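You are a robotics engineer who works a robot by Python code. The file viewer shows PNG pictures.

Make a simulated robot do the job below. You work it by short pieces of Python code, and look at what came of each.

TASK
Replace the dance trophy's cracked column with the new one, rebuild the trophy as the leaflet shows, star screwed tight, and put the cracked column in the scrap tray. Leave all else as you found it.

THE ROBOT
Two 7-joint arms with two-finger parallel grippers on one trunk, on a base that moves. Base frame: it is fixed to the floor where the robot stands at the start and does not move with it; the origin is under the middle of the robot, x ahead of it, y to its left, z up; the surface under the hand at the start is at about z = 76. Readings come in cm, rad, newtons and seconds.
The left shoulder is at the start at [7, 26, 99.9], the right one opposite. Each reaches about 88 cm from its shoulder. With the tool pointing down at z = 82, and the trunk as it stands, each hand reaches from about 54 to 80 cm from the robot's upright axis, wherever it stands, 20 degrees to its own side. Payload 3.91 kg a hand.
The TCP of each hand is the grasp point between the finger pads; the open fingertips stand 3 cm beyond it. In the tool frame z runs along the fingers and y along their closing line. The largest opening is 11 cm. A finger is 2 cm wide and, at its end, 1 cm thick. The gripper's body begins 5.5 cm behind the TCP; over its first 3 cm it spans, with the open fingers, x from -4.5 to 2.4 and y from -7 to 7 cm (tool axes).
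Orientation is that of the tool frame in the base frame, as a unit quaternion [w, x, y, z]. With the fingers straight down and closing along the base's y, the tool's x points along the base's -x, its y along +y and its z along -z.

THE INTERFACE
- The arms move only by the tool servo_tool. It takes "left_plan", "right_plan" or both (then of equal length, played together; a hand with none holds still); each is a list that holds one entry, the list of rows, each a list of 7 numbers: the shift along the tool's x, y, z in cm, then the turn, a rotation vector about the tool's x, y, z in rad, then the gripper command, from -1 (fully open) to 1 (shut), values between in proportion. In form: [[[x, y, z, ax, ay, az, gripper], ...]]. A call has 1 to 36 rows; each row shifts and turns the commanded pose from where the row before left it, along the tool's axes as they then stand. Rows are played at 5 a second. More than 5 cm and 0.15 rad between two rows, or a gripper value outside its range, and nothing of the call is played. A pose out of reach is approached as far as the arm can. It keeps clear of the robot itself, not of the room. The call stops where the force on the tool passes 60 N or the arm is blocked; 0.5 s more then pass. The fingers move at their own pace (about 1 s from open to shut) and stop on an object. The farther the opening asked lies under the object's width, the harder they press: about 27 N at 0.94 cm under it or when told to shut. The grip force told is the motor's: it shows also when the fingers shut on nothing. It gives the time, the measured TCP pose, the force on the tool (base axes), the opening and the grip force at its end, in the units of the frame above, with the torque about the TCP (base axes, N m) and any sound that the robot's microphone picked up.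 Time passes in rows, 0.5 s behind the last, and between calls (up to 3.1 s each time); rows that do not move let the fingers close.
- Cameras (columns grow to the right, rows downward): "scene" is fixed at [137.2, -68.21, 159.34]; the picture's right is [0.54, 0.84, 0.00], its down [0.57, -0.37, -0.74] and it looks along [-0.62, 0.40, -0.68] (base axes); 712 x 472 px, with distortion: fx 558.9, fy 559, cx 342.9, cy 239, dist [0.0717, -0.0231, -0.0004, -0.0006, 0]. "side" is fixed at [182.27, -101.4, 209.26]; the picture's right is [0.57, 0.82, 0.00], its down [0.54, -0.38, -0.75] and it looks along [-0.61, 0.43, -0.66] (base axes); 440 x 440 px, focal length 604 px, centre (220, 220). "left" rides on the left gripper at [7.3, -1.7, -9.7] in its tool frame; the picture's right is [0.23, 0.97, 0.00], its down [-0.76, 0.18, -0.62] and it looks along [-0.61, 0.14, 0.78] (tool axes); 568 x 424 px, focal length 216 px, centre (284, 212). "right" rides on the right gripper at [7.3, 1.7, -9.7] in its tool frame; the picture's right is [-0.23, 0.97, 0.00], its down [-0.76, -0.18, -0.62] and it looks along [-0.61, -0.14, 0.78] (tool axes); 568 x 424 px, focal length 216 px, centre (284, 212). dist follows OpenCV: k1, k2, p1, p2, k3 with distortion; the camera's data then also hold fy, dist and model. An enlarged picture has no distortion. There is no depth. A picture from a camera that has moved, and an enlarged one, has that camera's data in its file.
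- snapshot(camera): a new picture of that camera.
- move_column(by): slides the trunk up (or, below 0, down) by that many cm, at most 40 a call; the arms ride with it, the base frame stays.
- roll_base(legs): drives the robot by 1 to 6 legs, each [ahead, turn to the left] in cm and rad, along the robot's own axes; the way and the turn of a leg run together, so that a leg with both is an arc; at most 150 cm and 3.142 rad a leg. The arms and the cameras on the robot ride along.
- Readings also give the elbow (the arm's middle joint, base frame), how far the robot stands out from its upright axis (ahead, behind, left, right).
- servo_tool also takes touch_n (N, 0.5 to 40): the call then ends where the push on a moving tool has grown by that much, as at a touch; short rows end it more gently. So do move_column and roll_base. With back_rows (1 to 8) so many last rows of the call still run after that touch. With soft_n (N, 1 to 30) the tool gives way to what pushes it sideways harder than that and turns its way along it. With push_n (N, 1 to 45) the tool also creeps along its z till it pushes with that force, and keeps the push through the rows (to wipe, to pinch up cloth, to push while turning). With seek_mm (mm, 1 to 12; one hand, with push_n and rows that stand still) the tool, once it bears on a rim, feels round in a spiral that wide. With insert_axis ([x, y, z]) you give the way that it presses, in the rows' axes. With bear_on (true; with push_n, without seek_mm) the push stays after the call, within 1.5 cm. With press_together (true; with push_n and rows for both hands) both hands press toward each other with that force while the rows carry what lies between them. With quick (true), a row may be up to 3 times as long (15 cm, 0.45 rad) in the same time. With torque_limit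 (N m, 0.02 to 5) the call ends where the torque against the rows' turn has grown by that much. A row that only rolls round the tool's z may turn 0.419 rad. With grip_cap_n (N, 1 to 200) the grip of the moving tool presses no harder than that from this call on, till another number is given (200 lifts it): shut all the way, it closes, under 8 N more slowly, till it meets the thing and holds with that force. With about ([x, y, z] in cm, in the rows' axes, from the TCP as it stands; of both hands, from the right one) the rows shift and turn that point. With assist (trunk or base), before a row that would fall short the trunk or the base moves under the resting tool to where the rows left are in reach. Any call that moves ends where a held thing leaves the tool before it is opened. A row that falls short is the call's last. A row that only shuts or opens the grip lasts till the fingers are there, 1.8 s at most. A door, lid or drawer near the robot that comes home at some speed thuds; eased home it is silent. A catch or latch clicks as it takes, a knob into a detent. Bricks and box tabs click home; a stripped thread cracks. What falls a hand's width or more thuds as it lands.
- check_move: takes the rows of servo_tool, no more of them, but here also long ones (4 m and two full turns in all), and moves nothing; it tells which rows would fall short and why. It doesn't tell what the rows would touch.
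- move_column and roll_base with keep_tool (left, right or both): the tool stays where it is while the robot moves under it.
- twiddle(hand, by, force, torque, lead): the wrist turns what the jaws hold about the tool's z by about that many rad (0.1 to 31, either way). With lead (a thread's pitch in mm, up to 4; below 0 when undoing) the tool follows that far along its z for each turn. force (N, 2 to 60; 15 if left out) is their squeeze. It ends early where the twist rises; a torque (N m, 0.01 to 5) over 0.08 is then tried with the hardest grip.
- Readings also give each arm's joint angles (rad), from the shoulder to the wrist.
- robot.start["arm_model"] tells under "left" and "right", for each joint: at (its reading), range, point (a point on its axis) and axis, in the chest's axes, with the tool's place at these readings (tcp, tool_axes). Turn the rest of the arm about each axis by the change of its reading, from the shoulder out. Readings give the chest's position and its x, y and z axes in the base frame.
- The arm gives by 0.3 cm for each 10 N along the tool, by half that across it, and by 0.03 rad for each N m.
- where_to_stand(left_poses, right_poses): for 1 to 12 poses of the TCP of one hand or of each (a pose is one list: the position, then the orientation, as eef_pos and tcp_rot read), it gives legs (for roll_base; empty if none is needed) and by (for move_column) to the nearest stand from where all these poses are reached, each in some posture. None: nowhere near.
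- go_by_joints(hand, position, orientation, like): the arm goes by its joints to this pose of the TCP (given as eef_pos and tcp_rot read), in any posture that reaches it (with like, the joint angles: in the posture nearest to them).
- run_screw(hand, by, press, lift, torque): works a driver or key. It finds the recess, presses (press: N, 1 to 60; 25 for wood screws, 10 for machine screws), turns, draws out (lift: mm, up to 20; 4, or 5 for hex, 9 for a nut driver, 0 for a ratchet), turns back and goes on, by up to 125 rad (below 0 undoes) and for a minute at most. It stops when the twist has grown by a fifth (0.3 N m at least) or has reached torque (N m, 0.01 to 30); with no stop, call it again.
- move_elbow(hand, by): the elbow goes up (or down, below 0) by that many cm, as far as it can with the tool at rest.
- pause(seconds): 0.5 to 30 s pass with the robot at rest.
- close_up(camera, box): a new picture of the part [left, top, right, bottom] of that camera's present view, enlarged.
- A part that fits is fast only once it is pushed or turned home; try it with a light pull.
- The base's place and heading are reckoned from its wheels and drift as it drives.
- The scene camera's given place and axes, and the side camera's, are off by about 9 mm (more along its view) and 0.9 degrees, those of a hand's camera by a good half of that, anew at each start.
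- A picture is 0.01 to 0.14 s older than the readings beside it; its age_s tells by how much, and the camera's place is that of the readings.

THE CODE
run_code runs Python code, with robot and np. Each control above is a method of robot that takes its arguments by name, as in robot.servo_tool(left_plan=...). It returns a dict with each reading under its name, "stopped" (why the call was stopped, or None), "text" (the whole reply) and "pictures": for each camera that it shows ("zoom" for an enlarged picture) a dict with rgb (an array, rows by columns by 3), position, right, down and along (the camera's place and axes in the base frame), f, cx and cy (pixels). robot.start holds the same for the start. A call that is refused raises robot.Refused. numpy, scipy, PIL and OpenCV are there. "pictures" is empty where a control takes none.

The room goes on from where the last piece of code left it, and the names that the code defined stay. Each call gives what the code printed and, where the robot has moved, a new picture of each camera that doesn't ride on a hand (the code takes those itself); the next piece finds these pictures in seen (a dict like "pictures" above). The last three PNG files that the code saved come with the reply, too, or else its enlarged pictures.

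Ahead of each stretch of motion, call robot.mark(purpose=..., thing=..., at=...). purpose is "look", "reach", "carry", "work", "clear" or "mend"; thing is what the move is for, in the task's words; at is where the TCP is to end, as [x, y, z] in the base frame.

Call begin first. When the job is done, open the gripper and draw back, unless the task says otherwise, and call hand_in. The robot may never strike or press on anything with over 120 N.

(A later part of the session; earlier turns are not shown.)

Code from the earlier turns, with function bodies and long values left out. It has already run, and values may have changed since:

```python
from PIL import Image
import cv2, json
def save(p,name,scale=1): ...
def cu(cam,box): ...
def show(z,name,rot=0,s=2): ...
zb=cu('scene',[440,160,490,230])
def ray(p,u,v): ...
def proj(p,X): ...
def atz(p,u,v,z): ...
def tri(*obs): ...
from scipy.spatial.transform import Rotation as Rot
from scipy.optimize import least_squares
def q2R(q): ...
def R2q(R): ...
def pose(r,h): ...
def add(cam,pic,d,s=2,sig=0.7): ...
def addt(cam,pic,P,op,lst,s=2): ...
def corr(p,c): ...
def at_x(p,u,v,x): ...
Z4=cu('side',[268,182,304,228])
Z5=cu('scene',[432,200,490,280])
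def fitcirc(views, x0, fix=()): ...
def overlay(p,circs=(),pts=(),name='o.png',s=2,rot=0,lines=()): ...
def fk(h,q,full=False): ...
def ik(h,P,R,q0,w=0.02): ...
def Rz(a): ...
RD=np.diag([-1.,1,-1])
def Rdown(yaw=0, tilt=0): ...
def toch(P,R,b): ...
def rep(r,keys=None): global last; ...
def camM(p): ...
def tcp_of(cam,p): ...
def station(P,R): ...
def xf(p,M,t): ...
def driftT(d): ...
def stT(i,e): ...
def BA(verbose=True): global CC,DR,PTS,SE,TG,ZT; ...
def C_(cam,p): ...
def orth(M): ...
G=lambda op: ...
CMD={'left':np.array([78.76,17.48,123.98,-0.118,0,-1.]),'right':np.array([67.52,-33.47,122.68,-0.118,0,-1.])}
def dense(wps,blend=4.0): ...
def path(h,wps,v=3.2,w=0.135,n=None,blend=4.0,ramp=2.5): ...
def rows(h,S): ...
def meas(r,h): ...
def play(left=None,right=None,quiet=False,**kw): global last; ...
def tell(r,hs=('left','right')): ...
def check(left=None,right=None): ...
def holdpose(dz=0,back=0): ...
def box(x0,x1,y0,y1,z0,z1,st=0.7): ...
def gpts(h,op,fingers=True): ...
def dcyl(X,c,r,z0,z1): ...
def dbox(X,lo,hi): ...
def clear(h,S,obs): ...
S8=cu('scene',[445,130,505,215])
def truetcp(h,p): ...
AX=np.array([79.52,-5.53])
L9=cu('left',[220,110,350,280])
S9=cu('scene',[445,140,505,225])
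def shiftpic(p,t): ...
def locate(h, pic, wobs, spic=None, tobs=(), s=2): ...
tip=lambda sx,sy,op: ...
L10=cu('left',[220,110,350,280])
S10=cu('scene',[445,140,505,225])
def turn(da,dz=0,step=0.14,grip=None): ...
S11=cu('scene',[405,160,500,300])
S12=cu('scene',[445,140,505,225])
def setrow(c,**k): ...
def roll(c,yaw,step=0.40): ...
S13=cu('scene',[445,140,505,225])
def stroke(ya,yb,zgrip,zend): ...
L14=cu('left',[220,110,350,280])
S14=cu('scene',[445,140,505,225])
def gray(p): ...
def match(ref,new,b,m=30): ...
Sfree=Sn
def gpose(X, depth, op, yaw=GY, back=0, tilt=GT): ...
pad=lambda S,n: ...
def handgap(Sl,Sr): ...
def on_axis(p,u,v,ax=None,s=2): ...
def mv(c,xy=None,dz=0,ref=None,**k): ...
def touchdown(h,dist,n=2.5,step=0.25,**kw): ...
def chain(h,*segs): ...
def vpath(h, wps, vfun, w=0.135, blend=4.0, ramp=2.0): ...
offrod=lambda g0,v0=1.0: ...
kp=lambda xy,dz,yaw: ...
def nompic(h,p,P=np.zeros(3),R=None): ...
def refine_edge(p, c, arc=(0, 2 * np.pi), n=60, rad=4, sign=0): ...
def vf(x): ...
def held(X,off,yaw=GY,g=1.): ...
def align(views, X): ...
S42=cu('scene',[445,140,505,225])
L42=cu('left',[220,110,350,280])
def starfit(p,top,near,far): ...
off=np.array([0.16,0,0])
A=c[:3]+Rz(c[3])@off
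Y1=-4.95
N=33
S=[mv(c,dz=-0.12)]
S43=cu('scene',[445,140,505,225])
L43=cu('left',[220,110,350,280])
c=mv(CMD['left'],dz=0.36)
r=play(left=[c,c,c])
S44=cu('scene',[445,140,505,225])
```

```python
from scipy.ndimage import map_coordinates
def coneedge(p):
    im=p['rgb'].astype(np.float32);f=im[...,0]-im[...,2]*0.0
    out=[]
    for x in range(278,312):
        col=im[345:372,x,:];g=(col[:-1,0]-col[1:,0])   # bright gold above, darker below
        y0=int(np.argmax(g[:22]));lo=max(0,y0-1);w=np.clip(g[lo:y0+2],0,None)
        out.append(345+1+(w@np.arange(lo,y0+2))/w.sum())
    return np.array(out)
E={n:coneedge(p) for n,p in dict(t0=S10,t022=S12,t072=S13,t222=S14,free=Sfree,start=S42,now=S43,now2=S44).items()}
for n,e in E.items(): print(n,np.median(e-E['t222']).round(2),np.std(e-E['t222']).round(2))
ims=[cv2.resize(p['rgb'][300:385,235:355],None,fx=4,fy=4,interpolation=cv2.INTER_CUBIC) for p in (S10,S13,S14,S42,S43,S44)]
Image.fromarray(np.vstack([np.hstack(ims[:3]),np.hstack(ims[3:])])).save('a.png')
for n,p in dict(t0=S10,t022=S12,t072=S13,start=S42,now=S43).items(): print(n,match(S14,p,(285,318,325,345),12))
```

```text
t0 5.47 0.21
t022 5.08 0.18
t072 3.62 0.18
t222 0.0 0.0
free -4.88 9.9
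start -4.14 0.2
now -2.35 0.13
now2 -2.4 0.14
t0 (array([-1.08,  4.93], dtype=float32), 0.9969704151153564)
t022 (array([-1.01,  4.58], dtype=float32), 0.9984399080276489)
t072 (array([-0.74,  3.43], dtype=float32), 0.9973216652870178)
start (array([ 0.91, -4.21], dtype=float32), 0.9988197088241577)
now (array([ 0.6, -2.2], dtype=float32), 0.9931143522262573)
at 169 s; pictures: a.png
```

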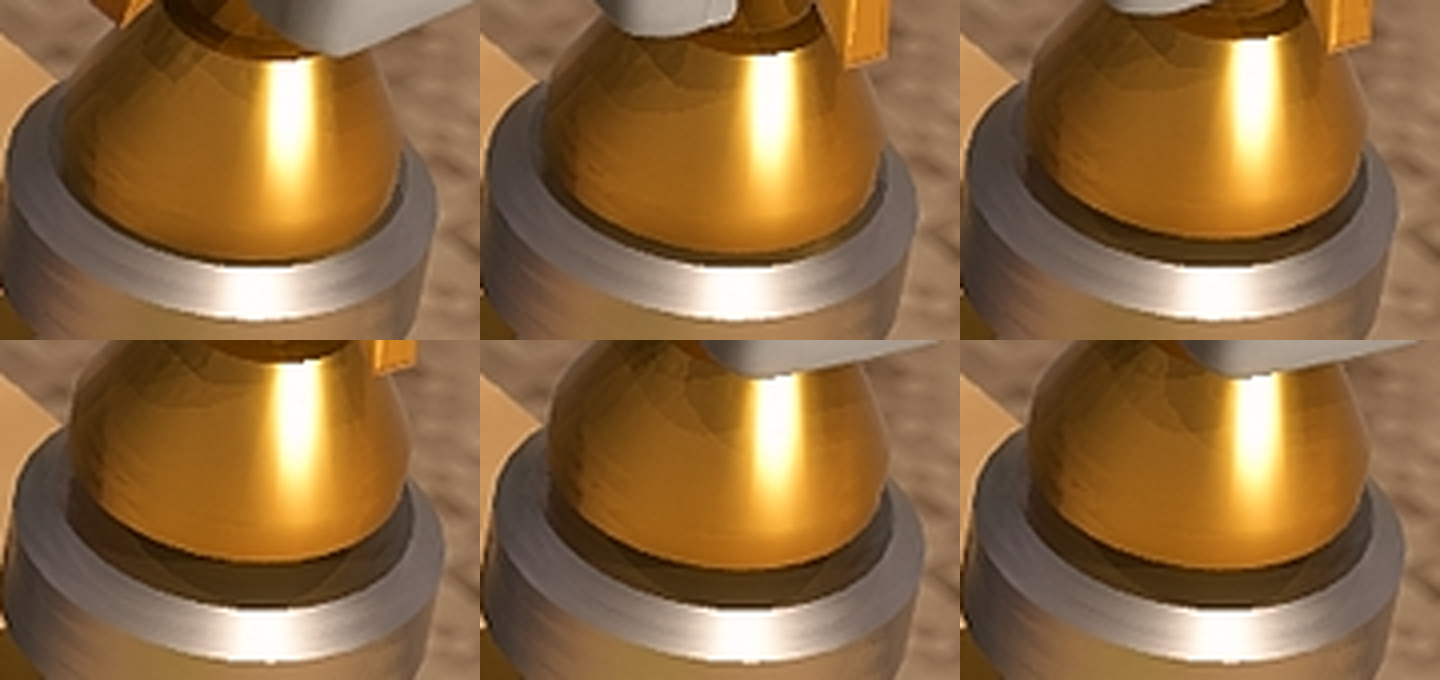

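```python
def cone_z(p,cam,z0,show_=None):
    # height of the cone's foot on the rod's line, from its near edge, by sub-pixel edges
    q=C_(cam,p);im=cv2.GaussianBlur(p['rgb'].astype(np.float32),(0,0),0.6)[...,0]
    a0=np.arctan2(*(q['position'][:2]-AX)[::-1]);z=z0
    for it in range(3):
        dz=[]
        for t in a0+np.linspace(-0.7,0.7,60):
            X=np.r_[AX+1.46*np.array([np.cos(t),np.sin(t)]),z]
            s=np.linspace(-0.09,0.09,37);uv=np.array([proj(q,X+[0,0,k]) for k in s])-.5
            v=map_coordinates(im,[uv[:,1],uv[:,0]],order=3);g=np.clip(np.gradient(v),0,None);g=np.clip(g-0.4*g.max(),0,None)
            if g.sum()>0: dz.append(g@s/g.sum())
        z+=np.median(dz)
    return z
from scipy.ndimage import spline_filter
def cone_z(p,cam,z0):
    q=C_(cam,p);im=spline_filter(cv2.GaussianBlur(p['rgb'].astype(np.float64),(0,0),0.6)[...,0])
    a0=np.arctan2(*(q['position'][:2]-AX)[::-1]);z=z0;t=a0+np.linspace(-0.7,0.7,60);s=np.linspace(-0.09,0.09,37)
    for it in range(4):
        X=np.stack([np.repeat(AX[0]+1.46*np.cos(t),37),np.repeat(AX[1]+1.46*np.sin(t),37),np.tile(z+s,60)],1)
        uv=proj(q,X)-.5;v=map_coordinates(im,[uv[:,1],uv[:,0]],order=3,prefilter=False).reshape(60,37)
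        g=np.gradient(v,axis=1);g=np.clip(g-0.4*g.max(1,keepdims=True),0,None)+1e-9
        z+=np.median(g@s/g.sum(1))
    return z
refs=[('zb',zb,0),('Z5',Z5,0),('S8',S8,0),('S9',S9,0),('S10',S10,0),('S12',S12,.22),('S13',S13,.72),('S14',S14,2.22)]
z0s=[]
for n,p,th in refs:
    z=cone_z(p,'scene',95.18+0.1*th);z0s.append(z-0.1*th);print(n,round(z,4),round(z-0.1*th,4))
print('start',round(cone_z(S42,'scene',95.57),4),'now',[round(cone_z(p,'scene',95.5),4) for p in (S43,S44)])
nowz=[cone_z(cu('scene',b),'scene',95.5) for b in ([440,160,490,230],[445,130,505,215],[432,190,490,270],[443,170,500,250])];print(np.round(nowz,4))
print('side',cone_z(Z4,'side',95.18),cone_z(cu('side',[268,182,304,228]),'side',95.5))
print('base unmoved',match(S11,cu('scene',[405,160,500,300]),(300,380,490,465),6))
print(starfit(L43,(551,628),(600,278),(511,663)))
show(S44,'a.png',0,1)
```

```text
zb 95.2578 95.2578
Z5 95.2667 95.2667
S8 95.2562 95.2562
S9 95.2587 95.2587
S10 95.2593 95.2593
S12 95.2783 95.2563
S13 95.333 95.261
S14 95.4845 95.2625
start 95.6614 now [np.float64(95.5827), np.float64(95.5843)]
[95.58 95.58 95.59 95.59]
side 95.29585976060842 95.59561472835202
base unmoved (array([0.03, 0.  ], dtype=float32), 0.9992160797119141)
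(array([ 0.12, -0.  ,  2.32,  0.04]), array([-2.2, -1.2,  1.1,  0.2,  1.3,  1.4]))
at 169 s; pictures: a.png
```

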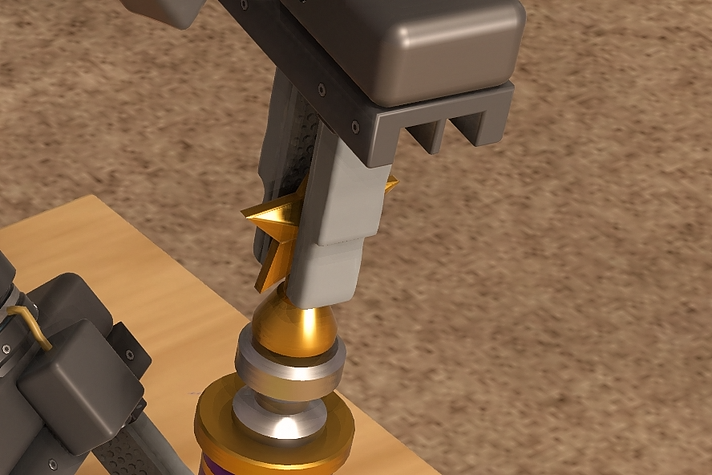

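```python
robot.mark(purpose='mend',thing='the star (start it again, facing as the leaflet shows)',at=[*map(float,AX),101.3])
c=CMD['left'].copy();off=np.array([0.14,0,0]);A=c[:3]+Rz(c[3])@off
N=34;Y2=0.08
S=[]
for i in range(1,N+1):
    y=c[3]+(Y2-c[3])*i/N
    S.append(np.r_[A-Rz(y)@off+[0,0,-0.12*min(1,i/3)+0.08*i/N],y,0,1])
S+=[mv(S[-1],dz=0.3),mv(S[-1],dz=0.3)]
r=play(left=S)
S45=cu('scene',[445,140,505,225]);show(S45,'b.png');L45=cu('left',[220,110,350,280]);show(L45,'a.png')
```

```text
t 177.0 stopped None chest z 116.76 ["left joints allow a turn about the tool's z of: [6.283, -0.175]"]
  left at [ 79.66  -5.43 101.41   0.08   0.01] err [0.22 0.15 0.17] [4. 8.] F [-0.9, 1.1, 0.9] T [-0.03, 0.06, -0.02] op 1.31 27.3 q [ 1.93 -0.15 -2.04  0.91 -1.38  0.6   2.81]
at 177 s; pictures: scene, side, b.png, a.png
```

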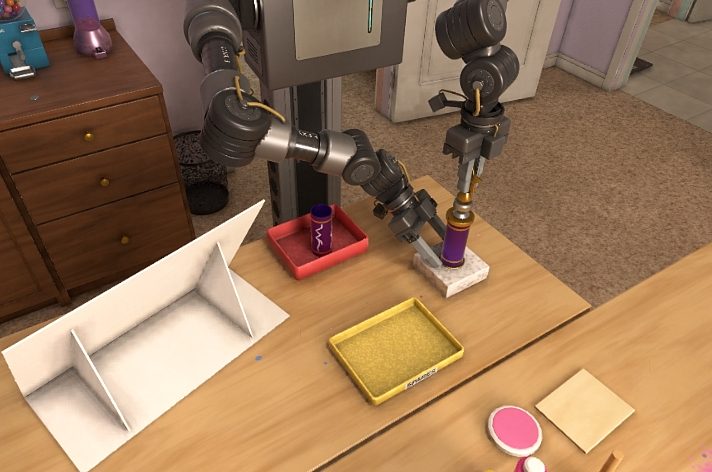

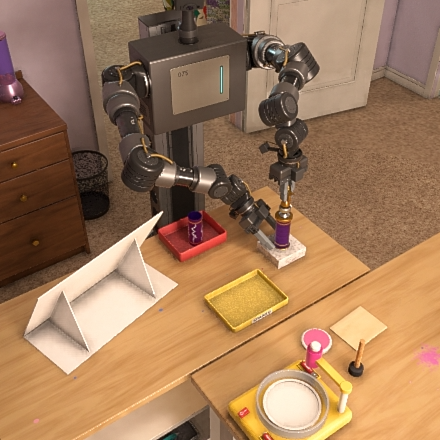

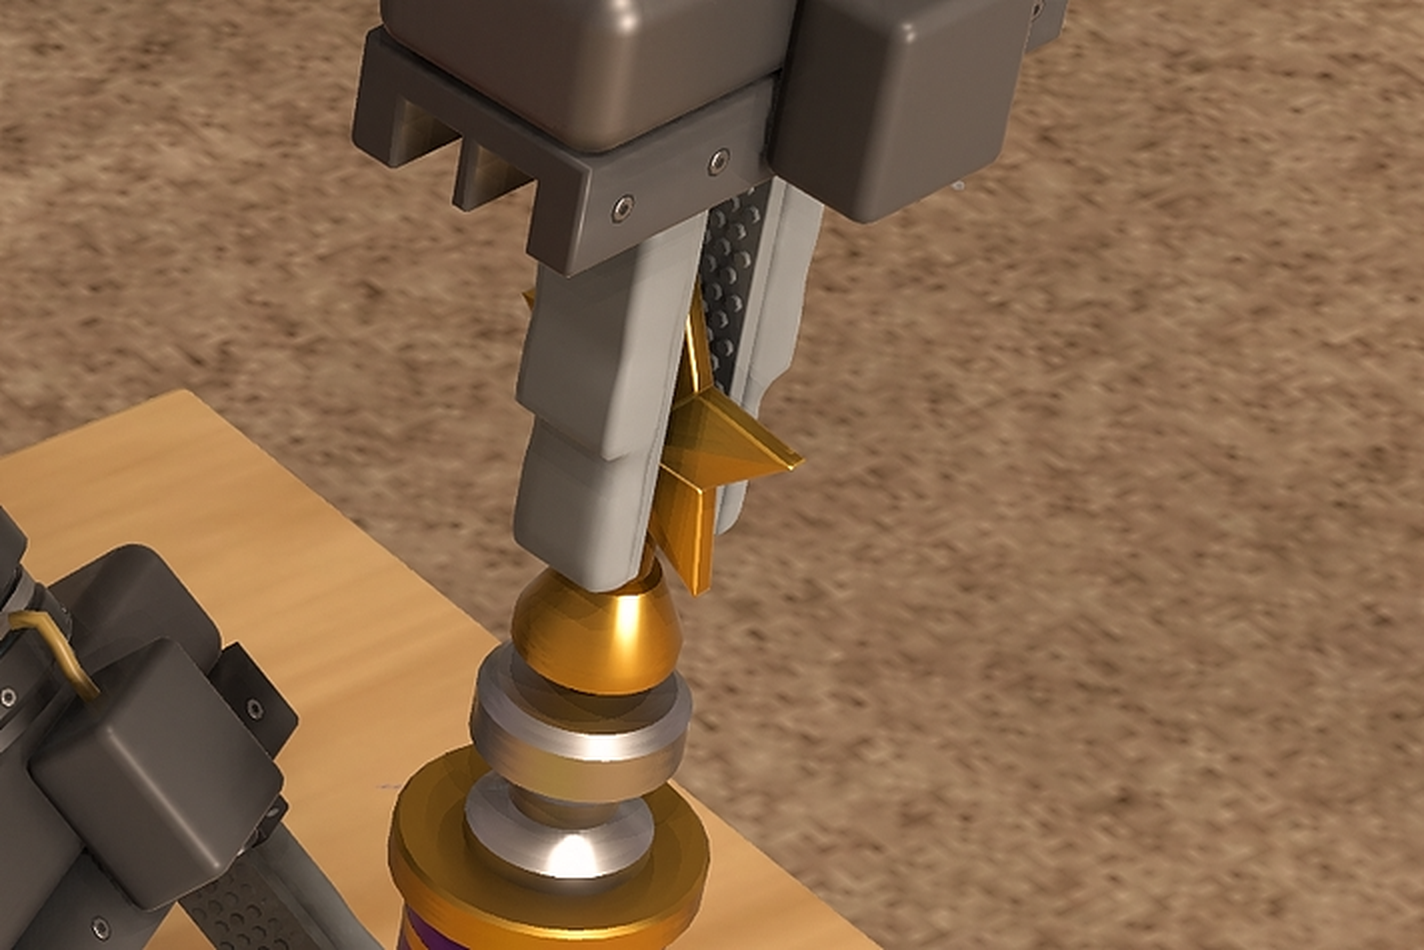

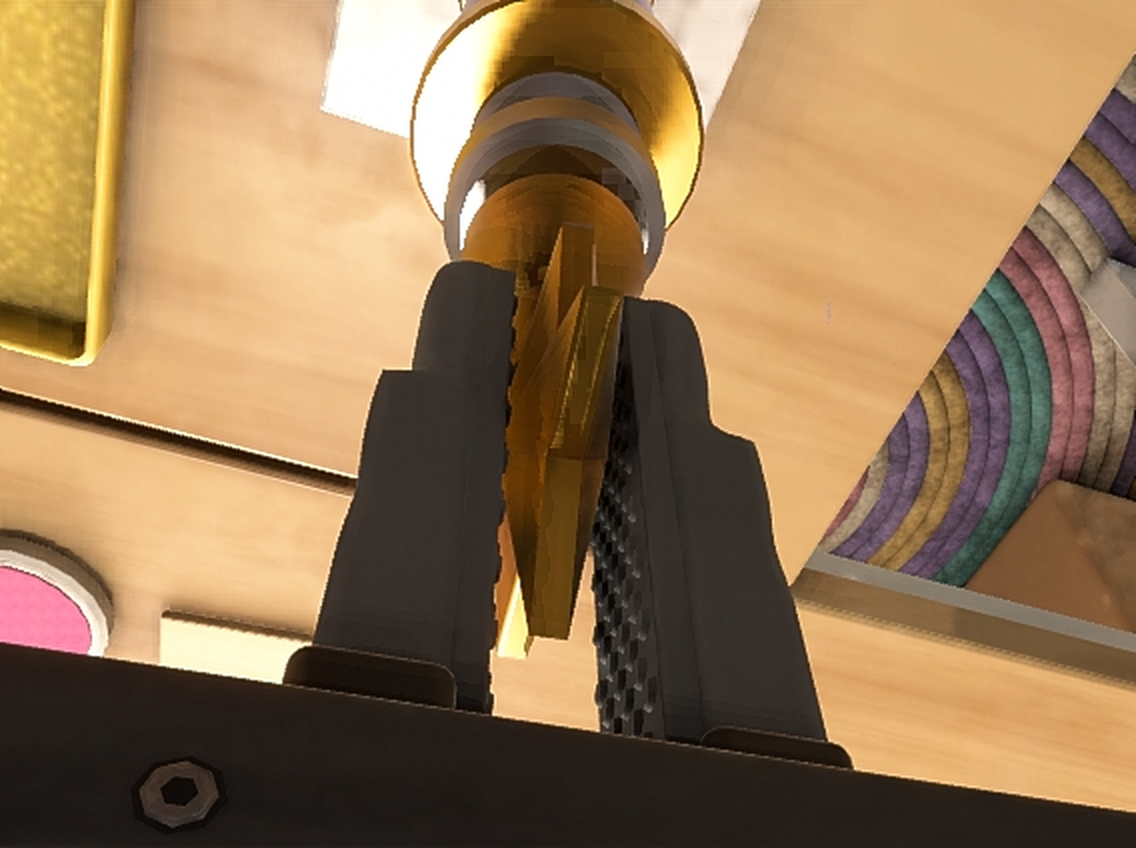

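```python
def starfit2(p,top,near,far,cone):
    q=nompic('left',p,R=Rdown(0,0))
    def f(x):
        M=Rot.from_rotvec([0,x[4],0]).as_matrix()@Rz(x[3]);c=x[:3]
        P=[c+M@[0,0,3.0],c+M@[-2.83,0,0.94],c+M@[2.83,0,0.94]]
        r=list(np.concatenate([proj(q,X)*2-uv for X,uv in zip(P,(top,near,far))]))
        t=np.linspace(0,2*np.pi,200);C=c+np.c_[1.46*np.cos(t),1.46*np.sin(t),np.full(200,-4.56)]@M.T
        r.append(proj(q,C)[:,1].min()*2-cone);return r
    s=least_squares(f,[0,0,-0.7,0,0]);x=s.x
    return np.round(x,3).tolist(),'foot x',round(x[0]-4.56*np.sin(x[4]),3),s.fun.round(1)
print('on thread',starfit2(L10,(556,611),(623,266),(505,650),180))
print('on thread',starfit2(L14,(554,612),(612,261),(512,654),176))
print('first start',starfit2(L42,(550,628),(605,283),(509,664),185))
print('L43',starfit2(L43,(551,628),(600,278),(511,663),187))
print('now',starfit2(L45,(548,637),(603,288),(511,657),174))
```

```text
on thread ([0.045, 0.044, -0.838, -0.013, -0.007], 'foot x', np.float64(0.076), array([-0.4, -1.2,  0.2,  0.8,  0.2,  1.2, -0.8]))
on thread ([-0.05, 0.009, -0.711, 0.026, -0.006], 'foot x', np.float64(-0.022), array([ 0.2, -0.3, -0.1,  0.2, -0.1,  0.3, -0.2]))
first start ([0.156, 0.011, -0.713, 0.03, 0.007], 'foot x', np.float64(0.122), array([-1.1,  0.7,  0.5, -0.5,  0.7, -0.7,  0.6]))
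L43 ([0.133, 0.0, -0.695, 0.045, -0.0], 'foot x', np.float64(0.134), array([-2.1, -1.3,  1.1,  0.7,  1.4,  1.3, -0.6]))
now ([0.113, 0.009, -0.685, 0.038, 0.048], 'foot x', np.float64(-0.105), array([-1. , -1.2,  0.5,  0.7,  0.7,  1.2, -0.7]))
at 177 s; pictures: none, as the robot has not moved
```

```python
foot=RD@np.array([-0.105,0,-5.25])      # the socket's mouth in tool axes
def starpose(xyz,yaw,tilt,g=1.): return np.r_[np.array(xyz)-Rdown(yaw,tilt)@foot,yaw,tilt,g]
c=CMD['left'].copy();f0=c[:3]+Rdown(c[3],0)@foot;f1=np.array([79.5,-5.55,f0[2]+0.1]);print(f0)
Y3=-np.pi/2-0.04;TL=0.048;N=12
S=[starpose(f0+(f1-f0)*min(1,i/6),c[3]+(Y3-c[3])*i/N,TL*min(1,i/6)) for i in range(1,N+1)]+[starpose(f1,Y3,TL)]*2
r=play(left=S)
S46=cu('scene',[445,140,505,225]);L46=cu('left',[220,110,350,280]);show(L46,'a.png')
overlay(C_('scene',S46),lines=[(np.r_[AX,94],np.r_[AX,103.5])],name='b.png')
```

```text
[79.34 -5.59 95.99]
t 179.9 stopped None chest z 116.46 ["left joints allow a turn about the tool's z of: [4.712, -1.92]"]
  left at [ 79.64  -5.31 101.27  -1.6    0.04] err [ 0.13  0.09 -0.07] [ 7. -4.] F [0.3, -0.3, 0.6] T [0.02, 0.0, -0.02] op 1.31 27.0 q [ 2.05 -0.12 -2.28  1.11 -1.    0.76  1.39]
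at 180 s; pictures: scene, side, a.png, b.png
```

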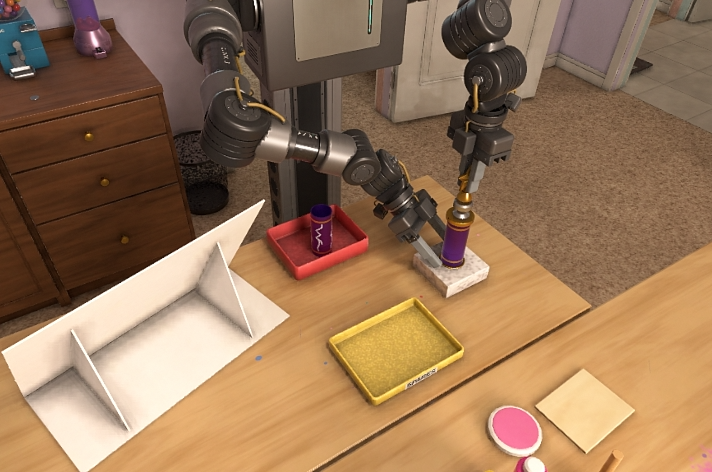

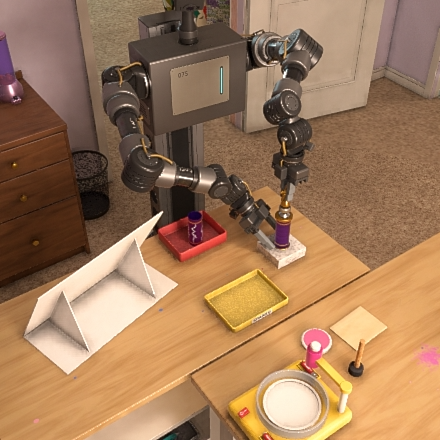

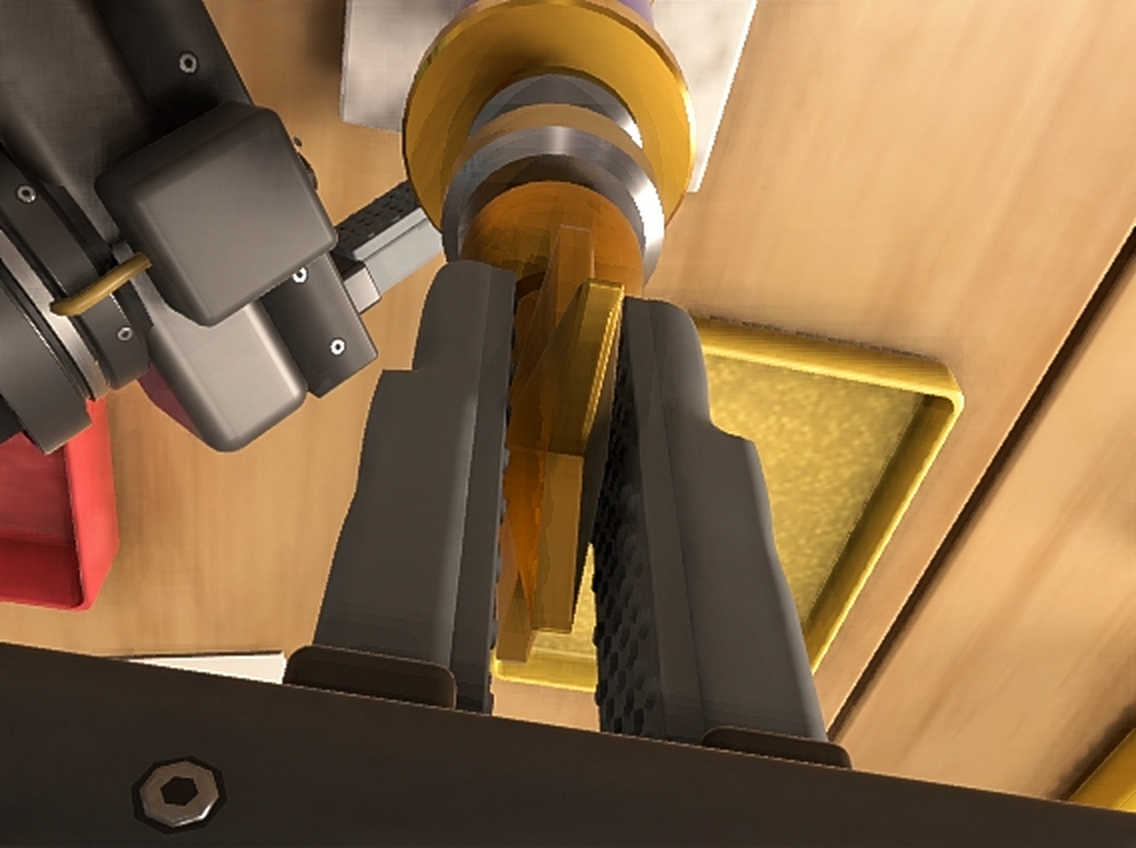

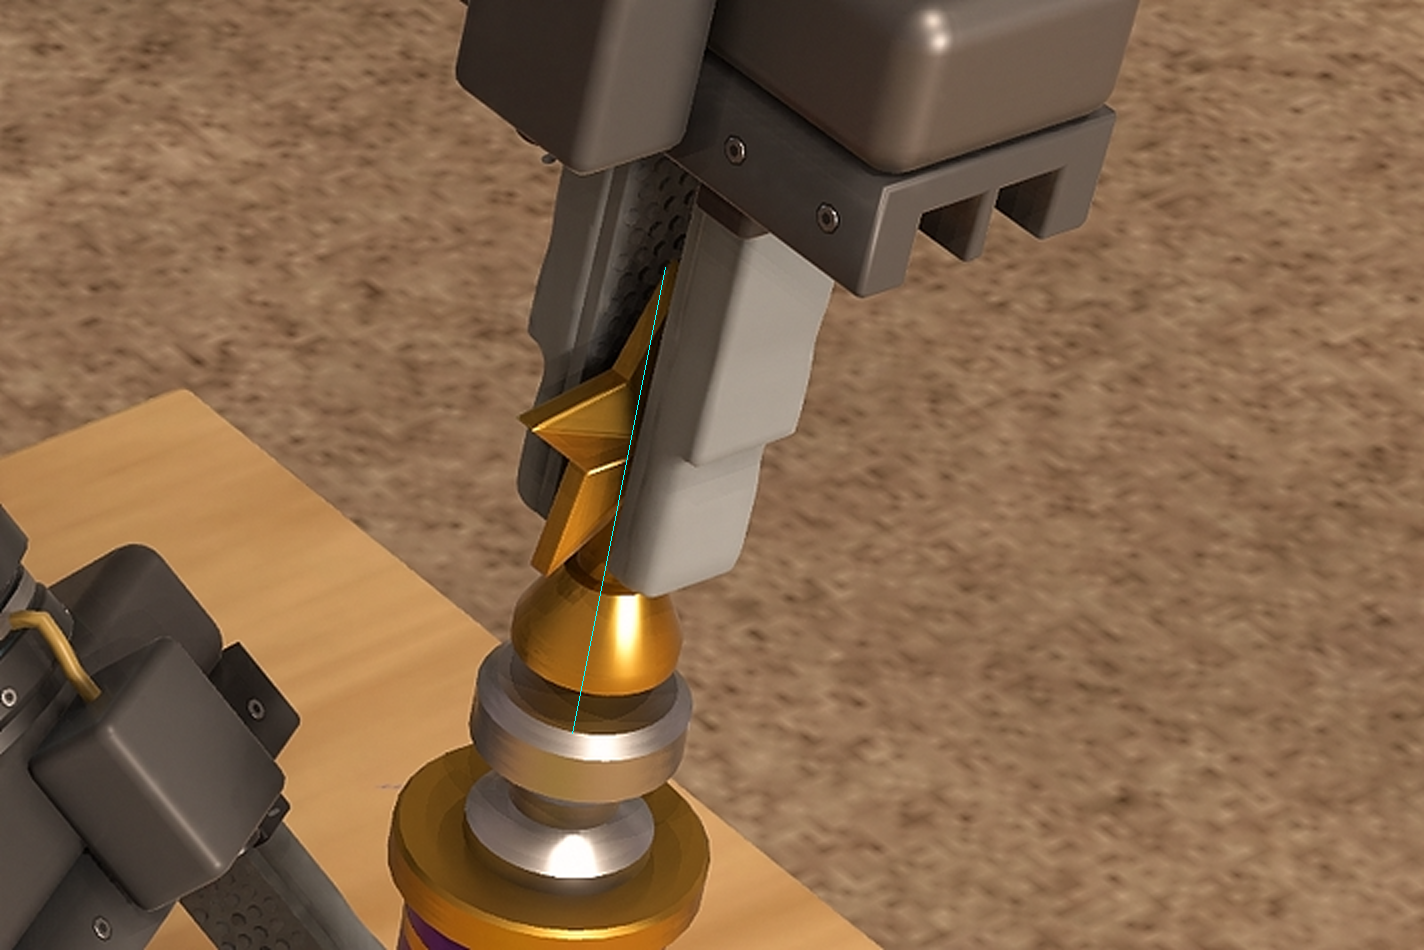

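```python
fit=starfit2(L46,(552,630),(606,283),(511,660),181);print(fit)
cen=RD@np.array([0.13,0,-0.69])
def cpose(xyz,yaw,tilt,g=1.): return np.r_[np.array(xyz)-Rdown(yaw,tilt)@cen,yaw,tilt,g]
c=CMD['left'].copy();c0=c[:3]+Rdown(c[3],c[4])@cen;c1=c0+[-0.08,-0.08,0];print(c0,c1)
robot.mark(purpose='carry',thing='the star, onto the rod',at=[*map(float,AX),100.9])
S=[cpose(c0+(c1-c0)*k,Y3,TL+(0.012-TL)*k) for k in (0.5,1)]
S+=[mv(S[-1],dz=-z) for z in np.arange(0.12,0.97,0.12)]
r=play(left=S,touch_n=3)
if r['stopped']: CMD['left'][2]=meas(r,'left')[2]
S47=cu('scene',[445,140,505,225]);L47=cu('left',[220,110,350,280]);show(L47,'a.png')
overlay(C_('scene',S47),lines=[(np.r_[AX,94],np.r_[AX,103.5])],name='b.png');print('turns over tight',(cone_z(S47,'scene',95.66)-95.259)/0.1)
```

```text
([0.133, 0.03, -0.721, 0.033, 0.02], 'foot x', np.float64(0.04), array([-1.6, -0.5,  0.8,  0.2,  1. ,  0.5, -0.1]))
[ 79.5   -5.57 100.66] [ 79.42  -5.65 100.66]
t 181.8 stopped stopped in row 7 (left hand): the force on the tool changed by as much as was asked; the commanded pose now lies on the row's line, as far along as the tool got chest z 116.56 ["left joints allow a turn about the tool's z of: [4.538, -1.92]", "stopped in row 7 (left hand): the force on the tool changed by as much as was asked; the commanded pose now lies on the row's line, as far along as the tool got"]
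  left at [ 79.55  -5.46 100.95  -1.6    0.01] err [0.13 0.05 0.56] [6. 1.] F [0.7, -1.3, 0.1] T [-0.01, 0.01, -0.02] op 1.31 27.1 q [ 2.03 -0.15 -2.26  1.08 -1.07  0.74  1.34]
turns over tight 4.015786883122274
at 182 s; pictures: scene, side, a.png, b.png
```

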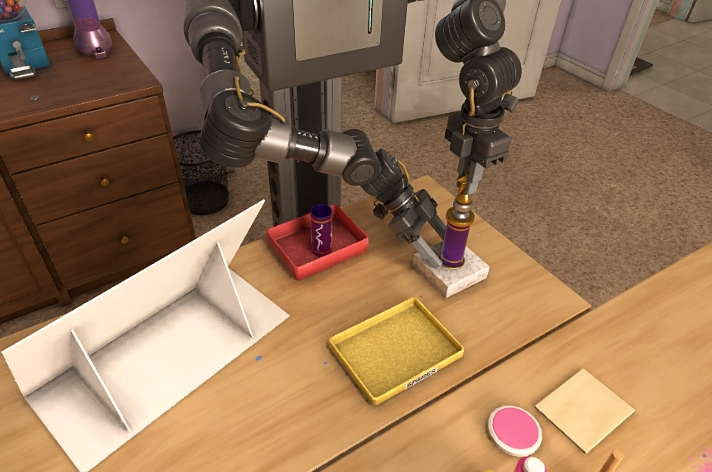

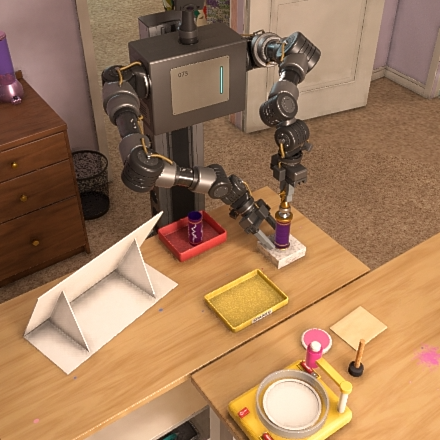

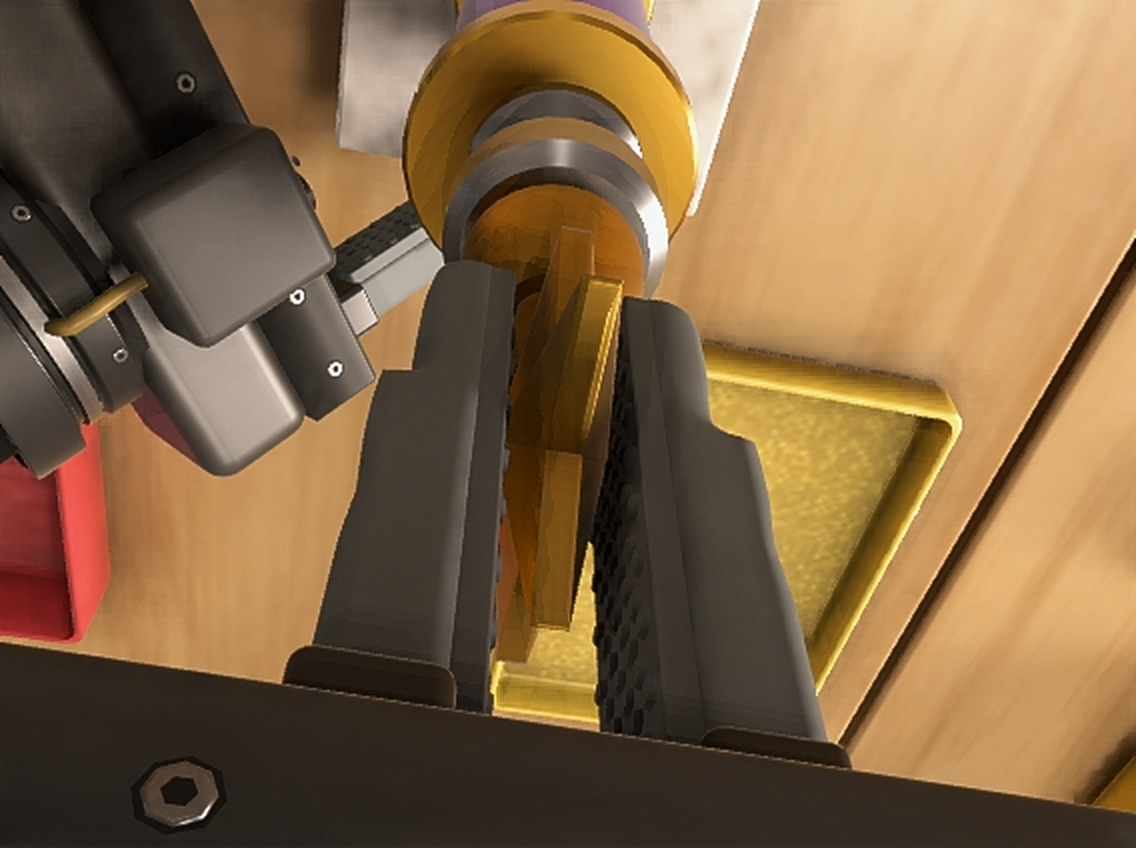

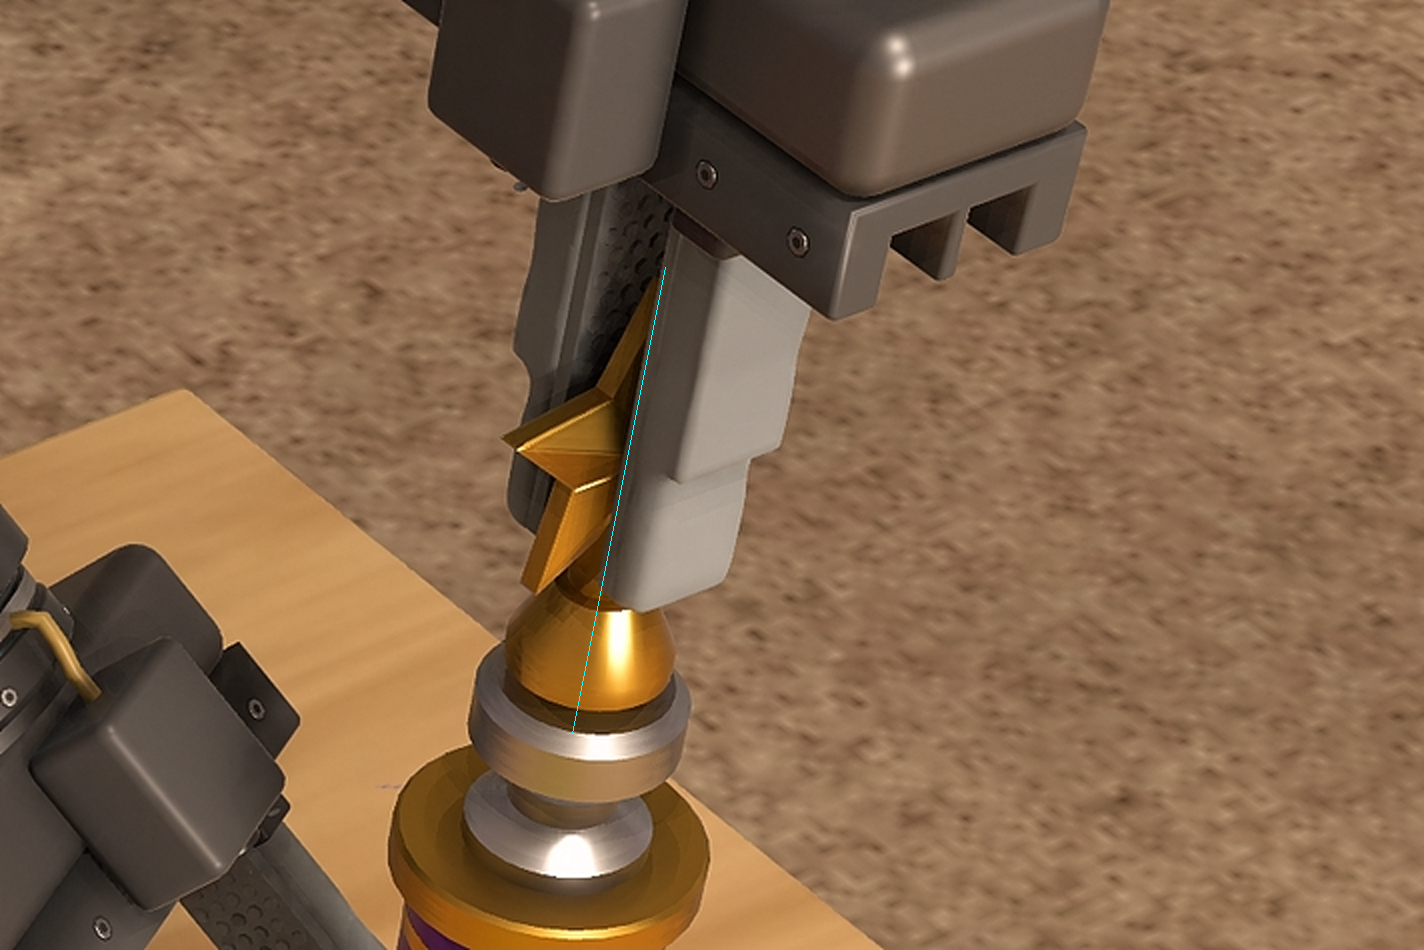

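```python
robot.mark(purpose='work',thing='the star (screw on)',at=[*map(float,AX),100.5])
c=CMD['left'].copy();c0=c[:3]+Rdown(c[3],c[4])@cen+[0.04,0.02,0]
N=23
S=[mv(c,dz=-0.1)]+[cpose(c0+[0,0,-0.1-0.053*i/N],c[3]+(Y1-c[3])*i/N,c[4]*max(0,1-i/8)) for i in range(1,N+1)]
S+=[mv(S[-1],dz=0.34)]*3
r=play(left=S,torque_limit=0.15)
if r['stopped']: CMD['left'][3]=meas(r,'left')[3]
S48=cu('scene',[445,140,505,225]);show(S48,'b.png',0,1.3)
print('turns over tight',(cone_z(S48,'scene',95.6)-95.259)/0.1,'expected',4-3.34/2/np.pi,r['right_wrist_force'])
```

```text
t 187.2 stopped None chest z 116.57 ["left joints allow a turn about the tool's z of: [1.222, -5.236]"]
  left at [ 79.55  -5.67 100.87  -4.95   0.  ] err [ 0.12  0.08 -0.27] [2. 0.] F [-2.7, -0.3, -5.5] T [-0.04, 0.03, 0.01] op 1.31 26.9 q [ 2.04 -0.17 -2.31  1.08 -1.02  0.78 -1.96]
turns over tight 3.459729616097036 expected 3.4684224900730696 [-0.9, 0.9, 20.8]
at 187 s; pictures: scene, side, b.png
```

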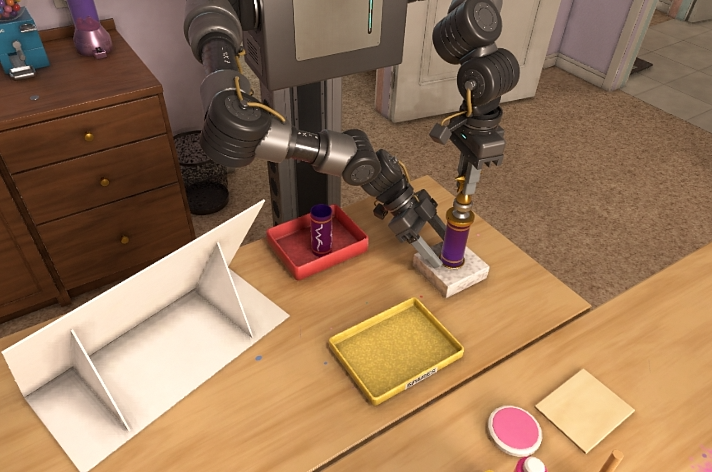

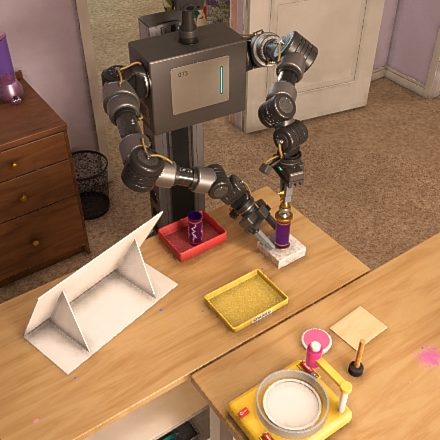

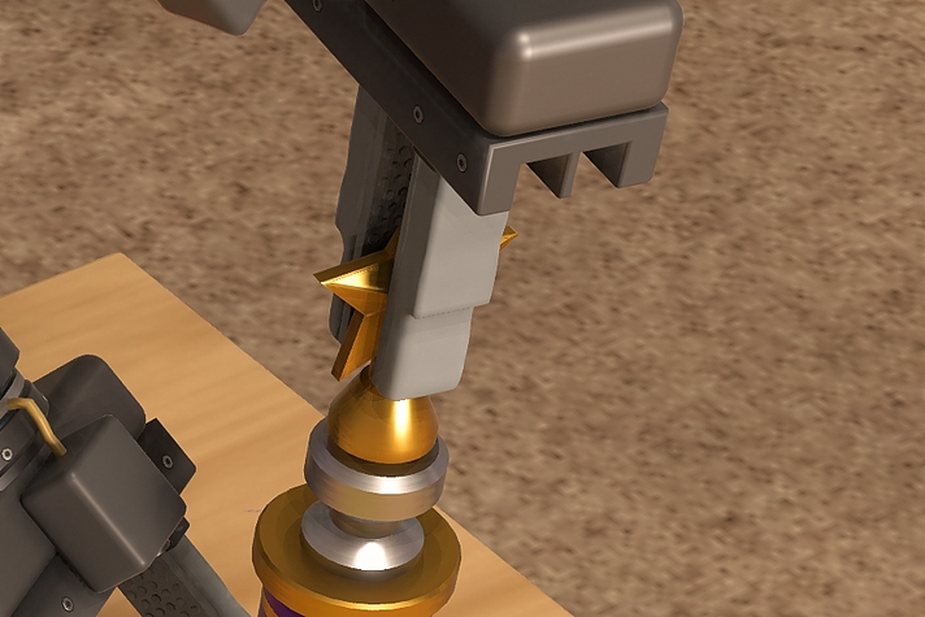

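```python
AC=np.array([79.44,-5.62]);YC,YD=-4.91+np.pi,-4.91
def stroke2(zgrip,yend):
    c=setrow(CMD['left'],g=G(7.2));S=[c]
    c=setrow(c,x=AC[0],y=AC[1],z=zgrip,tilt=0);S.append(c)
    S+=roll(c,YC);S[-1][5]=G(5.5)
    c=setrow(S[-1],g=1.);S.append(c)
    return S+roll(c,yend)
zg=100.8
for i in range(6):
    r=play(left=stroke2(zg,YD));zg-=0.05
    Sn=cu('scene',[445,140,505,225]);left_=(cone_z(Sn,'scene',95.259+0.1*(2.96-0.5*i))-95.259)/0.1
    print('turns to go',round(left_,2),'right F',r['right_wrist_force'])
    if r['stopped'] or abs(r['left_wrist_torque'][2])>0.15 or abs(left_-(2.96-0.5*i))>0.15: break
show(Sn,'b.png');Ln=cu('left',[220,110,350,280]);show(Ln,'a.png')
```

```text
t 193.5 stopped None chest z 116.54 ["left joints allow a turn about the tool's z of: [1.222, -5.236]"]
  left at [ 79.61  -5.55 100.76  -4.91   0.  ] err [ 0.17  0.07 -0.04] [2. 2.] F [-2.5, -0.8, 0.0] T [0.02, 0.02, 0.03] op 1.31 27.1 q [ 2.04 -0.17 -2.3   1.07 -1.05  0.78 -1.95]
turns to go 2.96 right F [-0.2, -0.9, 19.6]
t 199.4 stopped None chest z 116.55 ["left joints allow a turn about the tool's z of: [1.222, -5.236]"]
  left at [ 79.61  -5.56 100.74  -4.91   0.  ] err [ 0.17  0.06 -0.01] [2. 2.] F [-4.3, 2.2, 0.5] T [-0.02, 0.02, 0.03] op 1.31 26.7 q [ 2.03 -0.17 -2.3   1.07 -1.04  0.78 -1.94]
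turns to go 2.44 right F [-0.3, -0.5, 19.9]
t 205.9 stopped None chest z 116.37 ["left joints allow a turn about the tool's z of: [1.222, -5.236]"]
  left at [ 79.5   -5.49 100.55  -4.9    0.  ] err [ 0.06  0.13 -0.15] [5. 0.] F [-2.4, -1.2, 0.1] T [-0.03, -0.06, 0.03] op 1.32 26.2 q [ 2.04 -0.17 -2.31  1.08 -1.03  0.78 -1.93]
turns to go 1.98 right F [0.5, 0.5, 20.7]
t 211.9 stopped None chest z 116.79 ["left joints allow a turn about the tool's z of: [1.222, -5.236]"]
  left at [ 79.55  -5.52 100.72  -4.9    0.  ] err [0.11 0.1  0.07] [8. 3.] F [-1.7, 1.1, 2.8] T [-0.03, 0.03, 0.07] op 1.31 26.8 q [ 2.04 -0.17 -2.31  1.08 -1.03  0.77 -1.92]
turns to go 1.48 right F [0.5, 0.4, 20.9]
t 217.8 stopped None chest z 116.46 ["left joints allow a turn about the tool's z of: [1.222, -5.236]"]
  left at [ 79.64  -5.58 100.59  -4.91   0.  ] err [ 0.2   0.04 -0.01] [2. 2.] F [-1.0, -3.3, 0.3] T [-0.04, 0.11, 0.02] op 1.31 27.1 q [ 2.05 -0.17 -2.32  1.09 -1.    0.79 -1.91]
turns to go 0.97 right F [-0.8, -0.8, 20.7]
t 223.5 stopped None chest z 116.51 ["left joints allow a turn about the tool's z of: [1.222, -5.236]"]
  left at [ 79.57  -5.64 100.62  -4.91  -0.  ] err [ 0.13 -0.02  0.07] [ 1. -3.] F [-5.0, -2.4, -0.3] T [-0.03, 0.03, 0.03] op 1.31 26.8 q [ 2.04 -0.17 -2.31  1.07 -1.03  0.78 -1.93]
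turns to go 0.44 right F [-0.2, -0.7, 20.9]
at 224 s; pictures: scene, side, b.png, a.png
```

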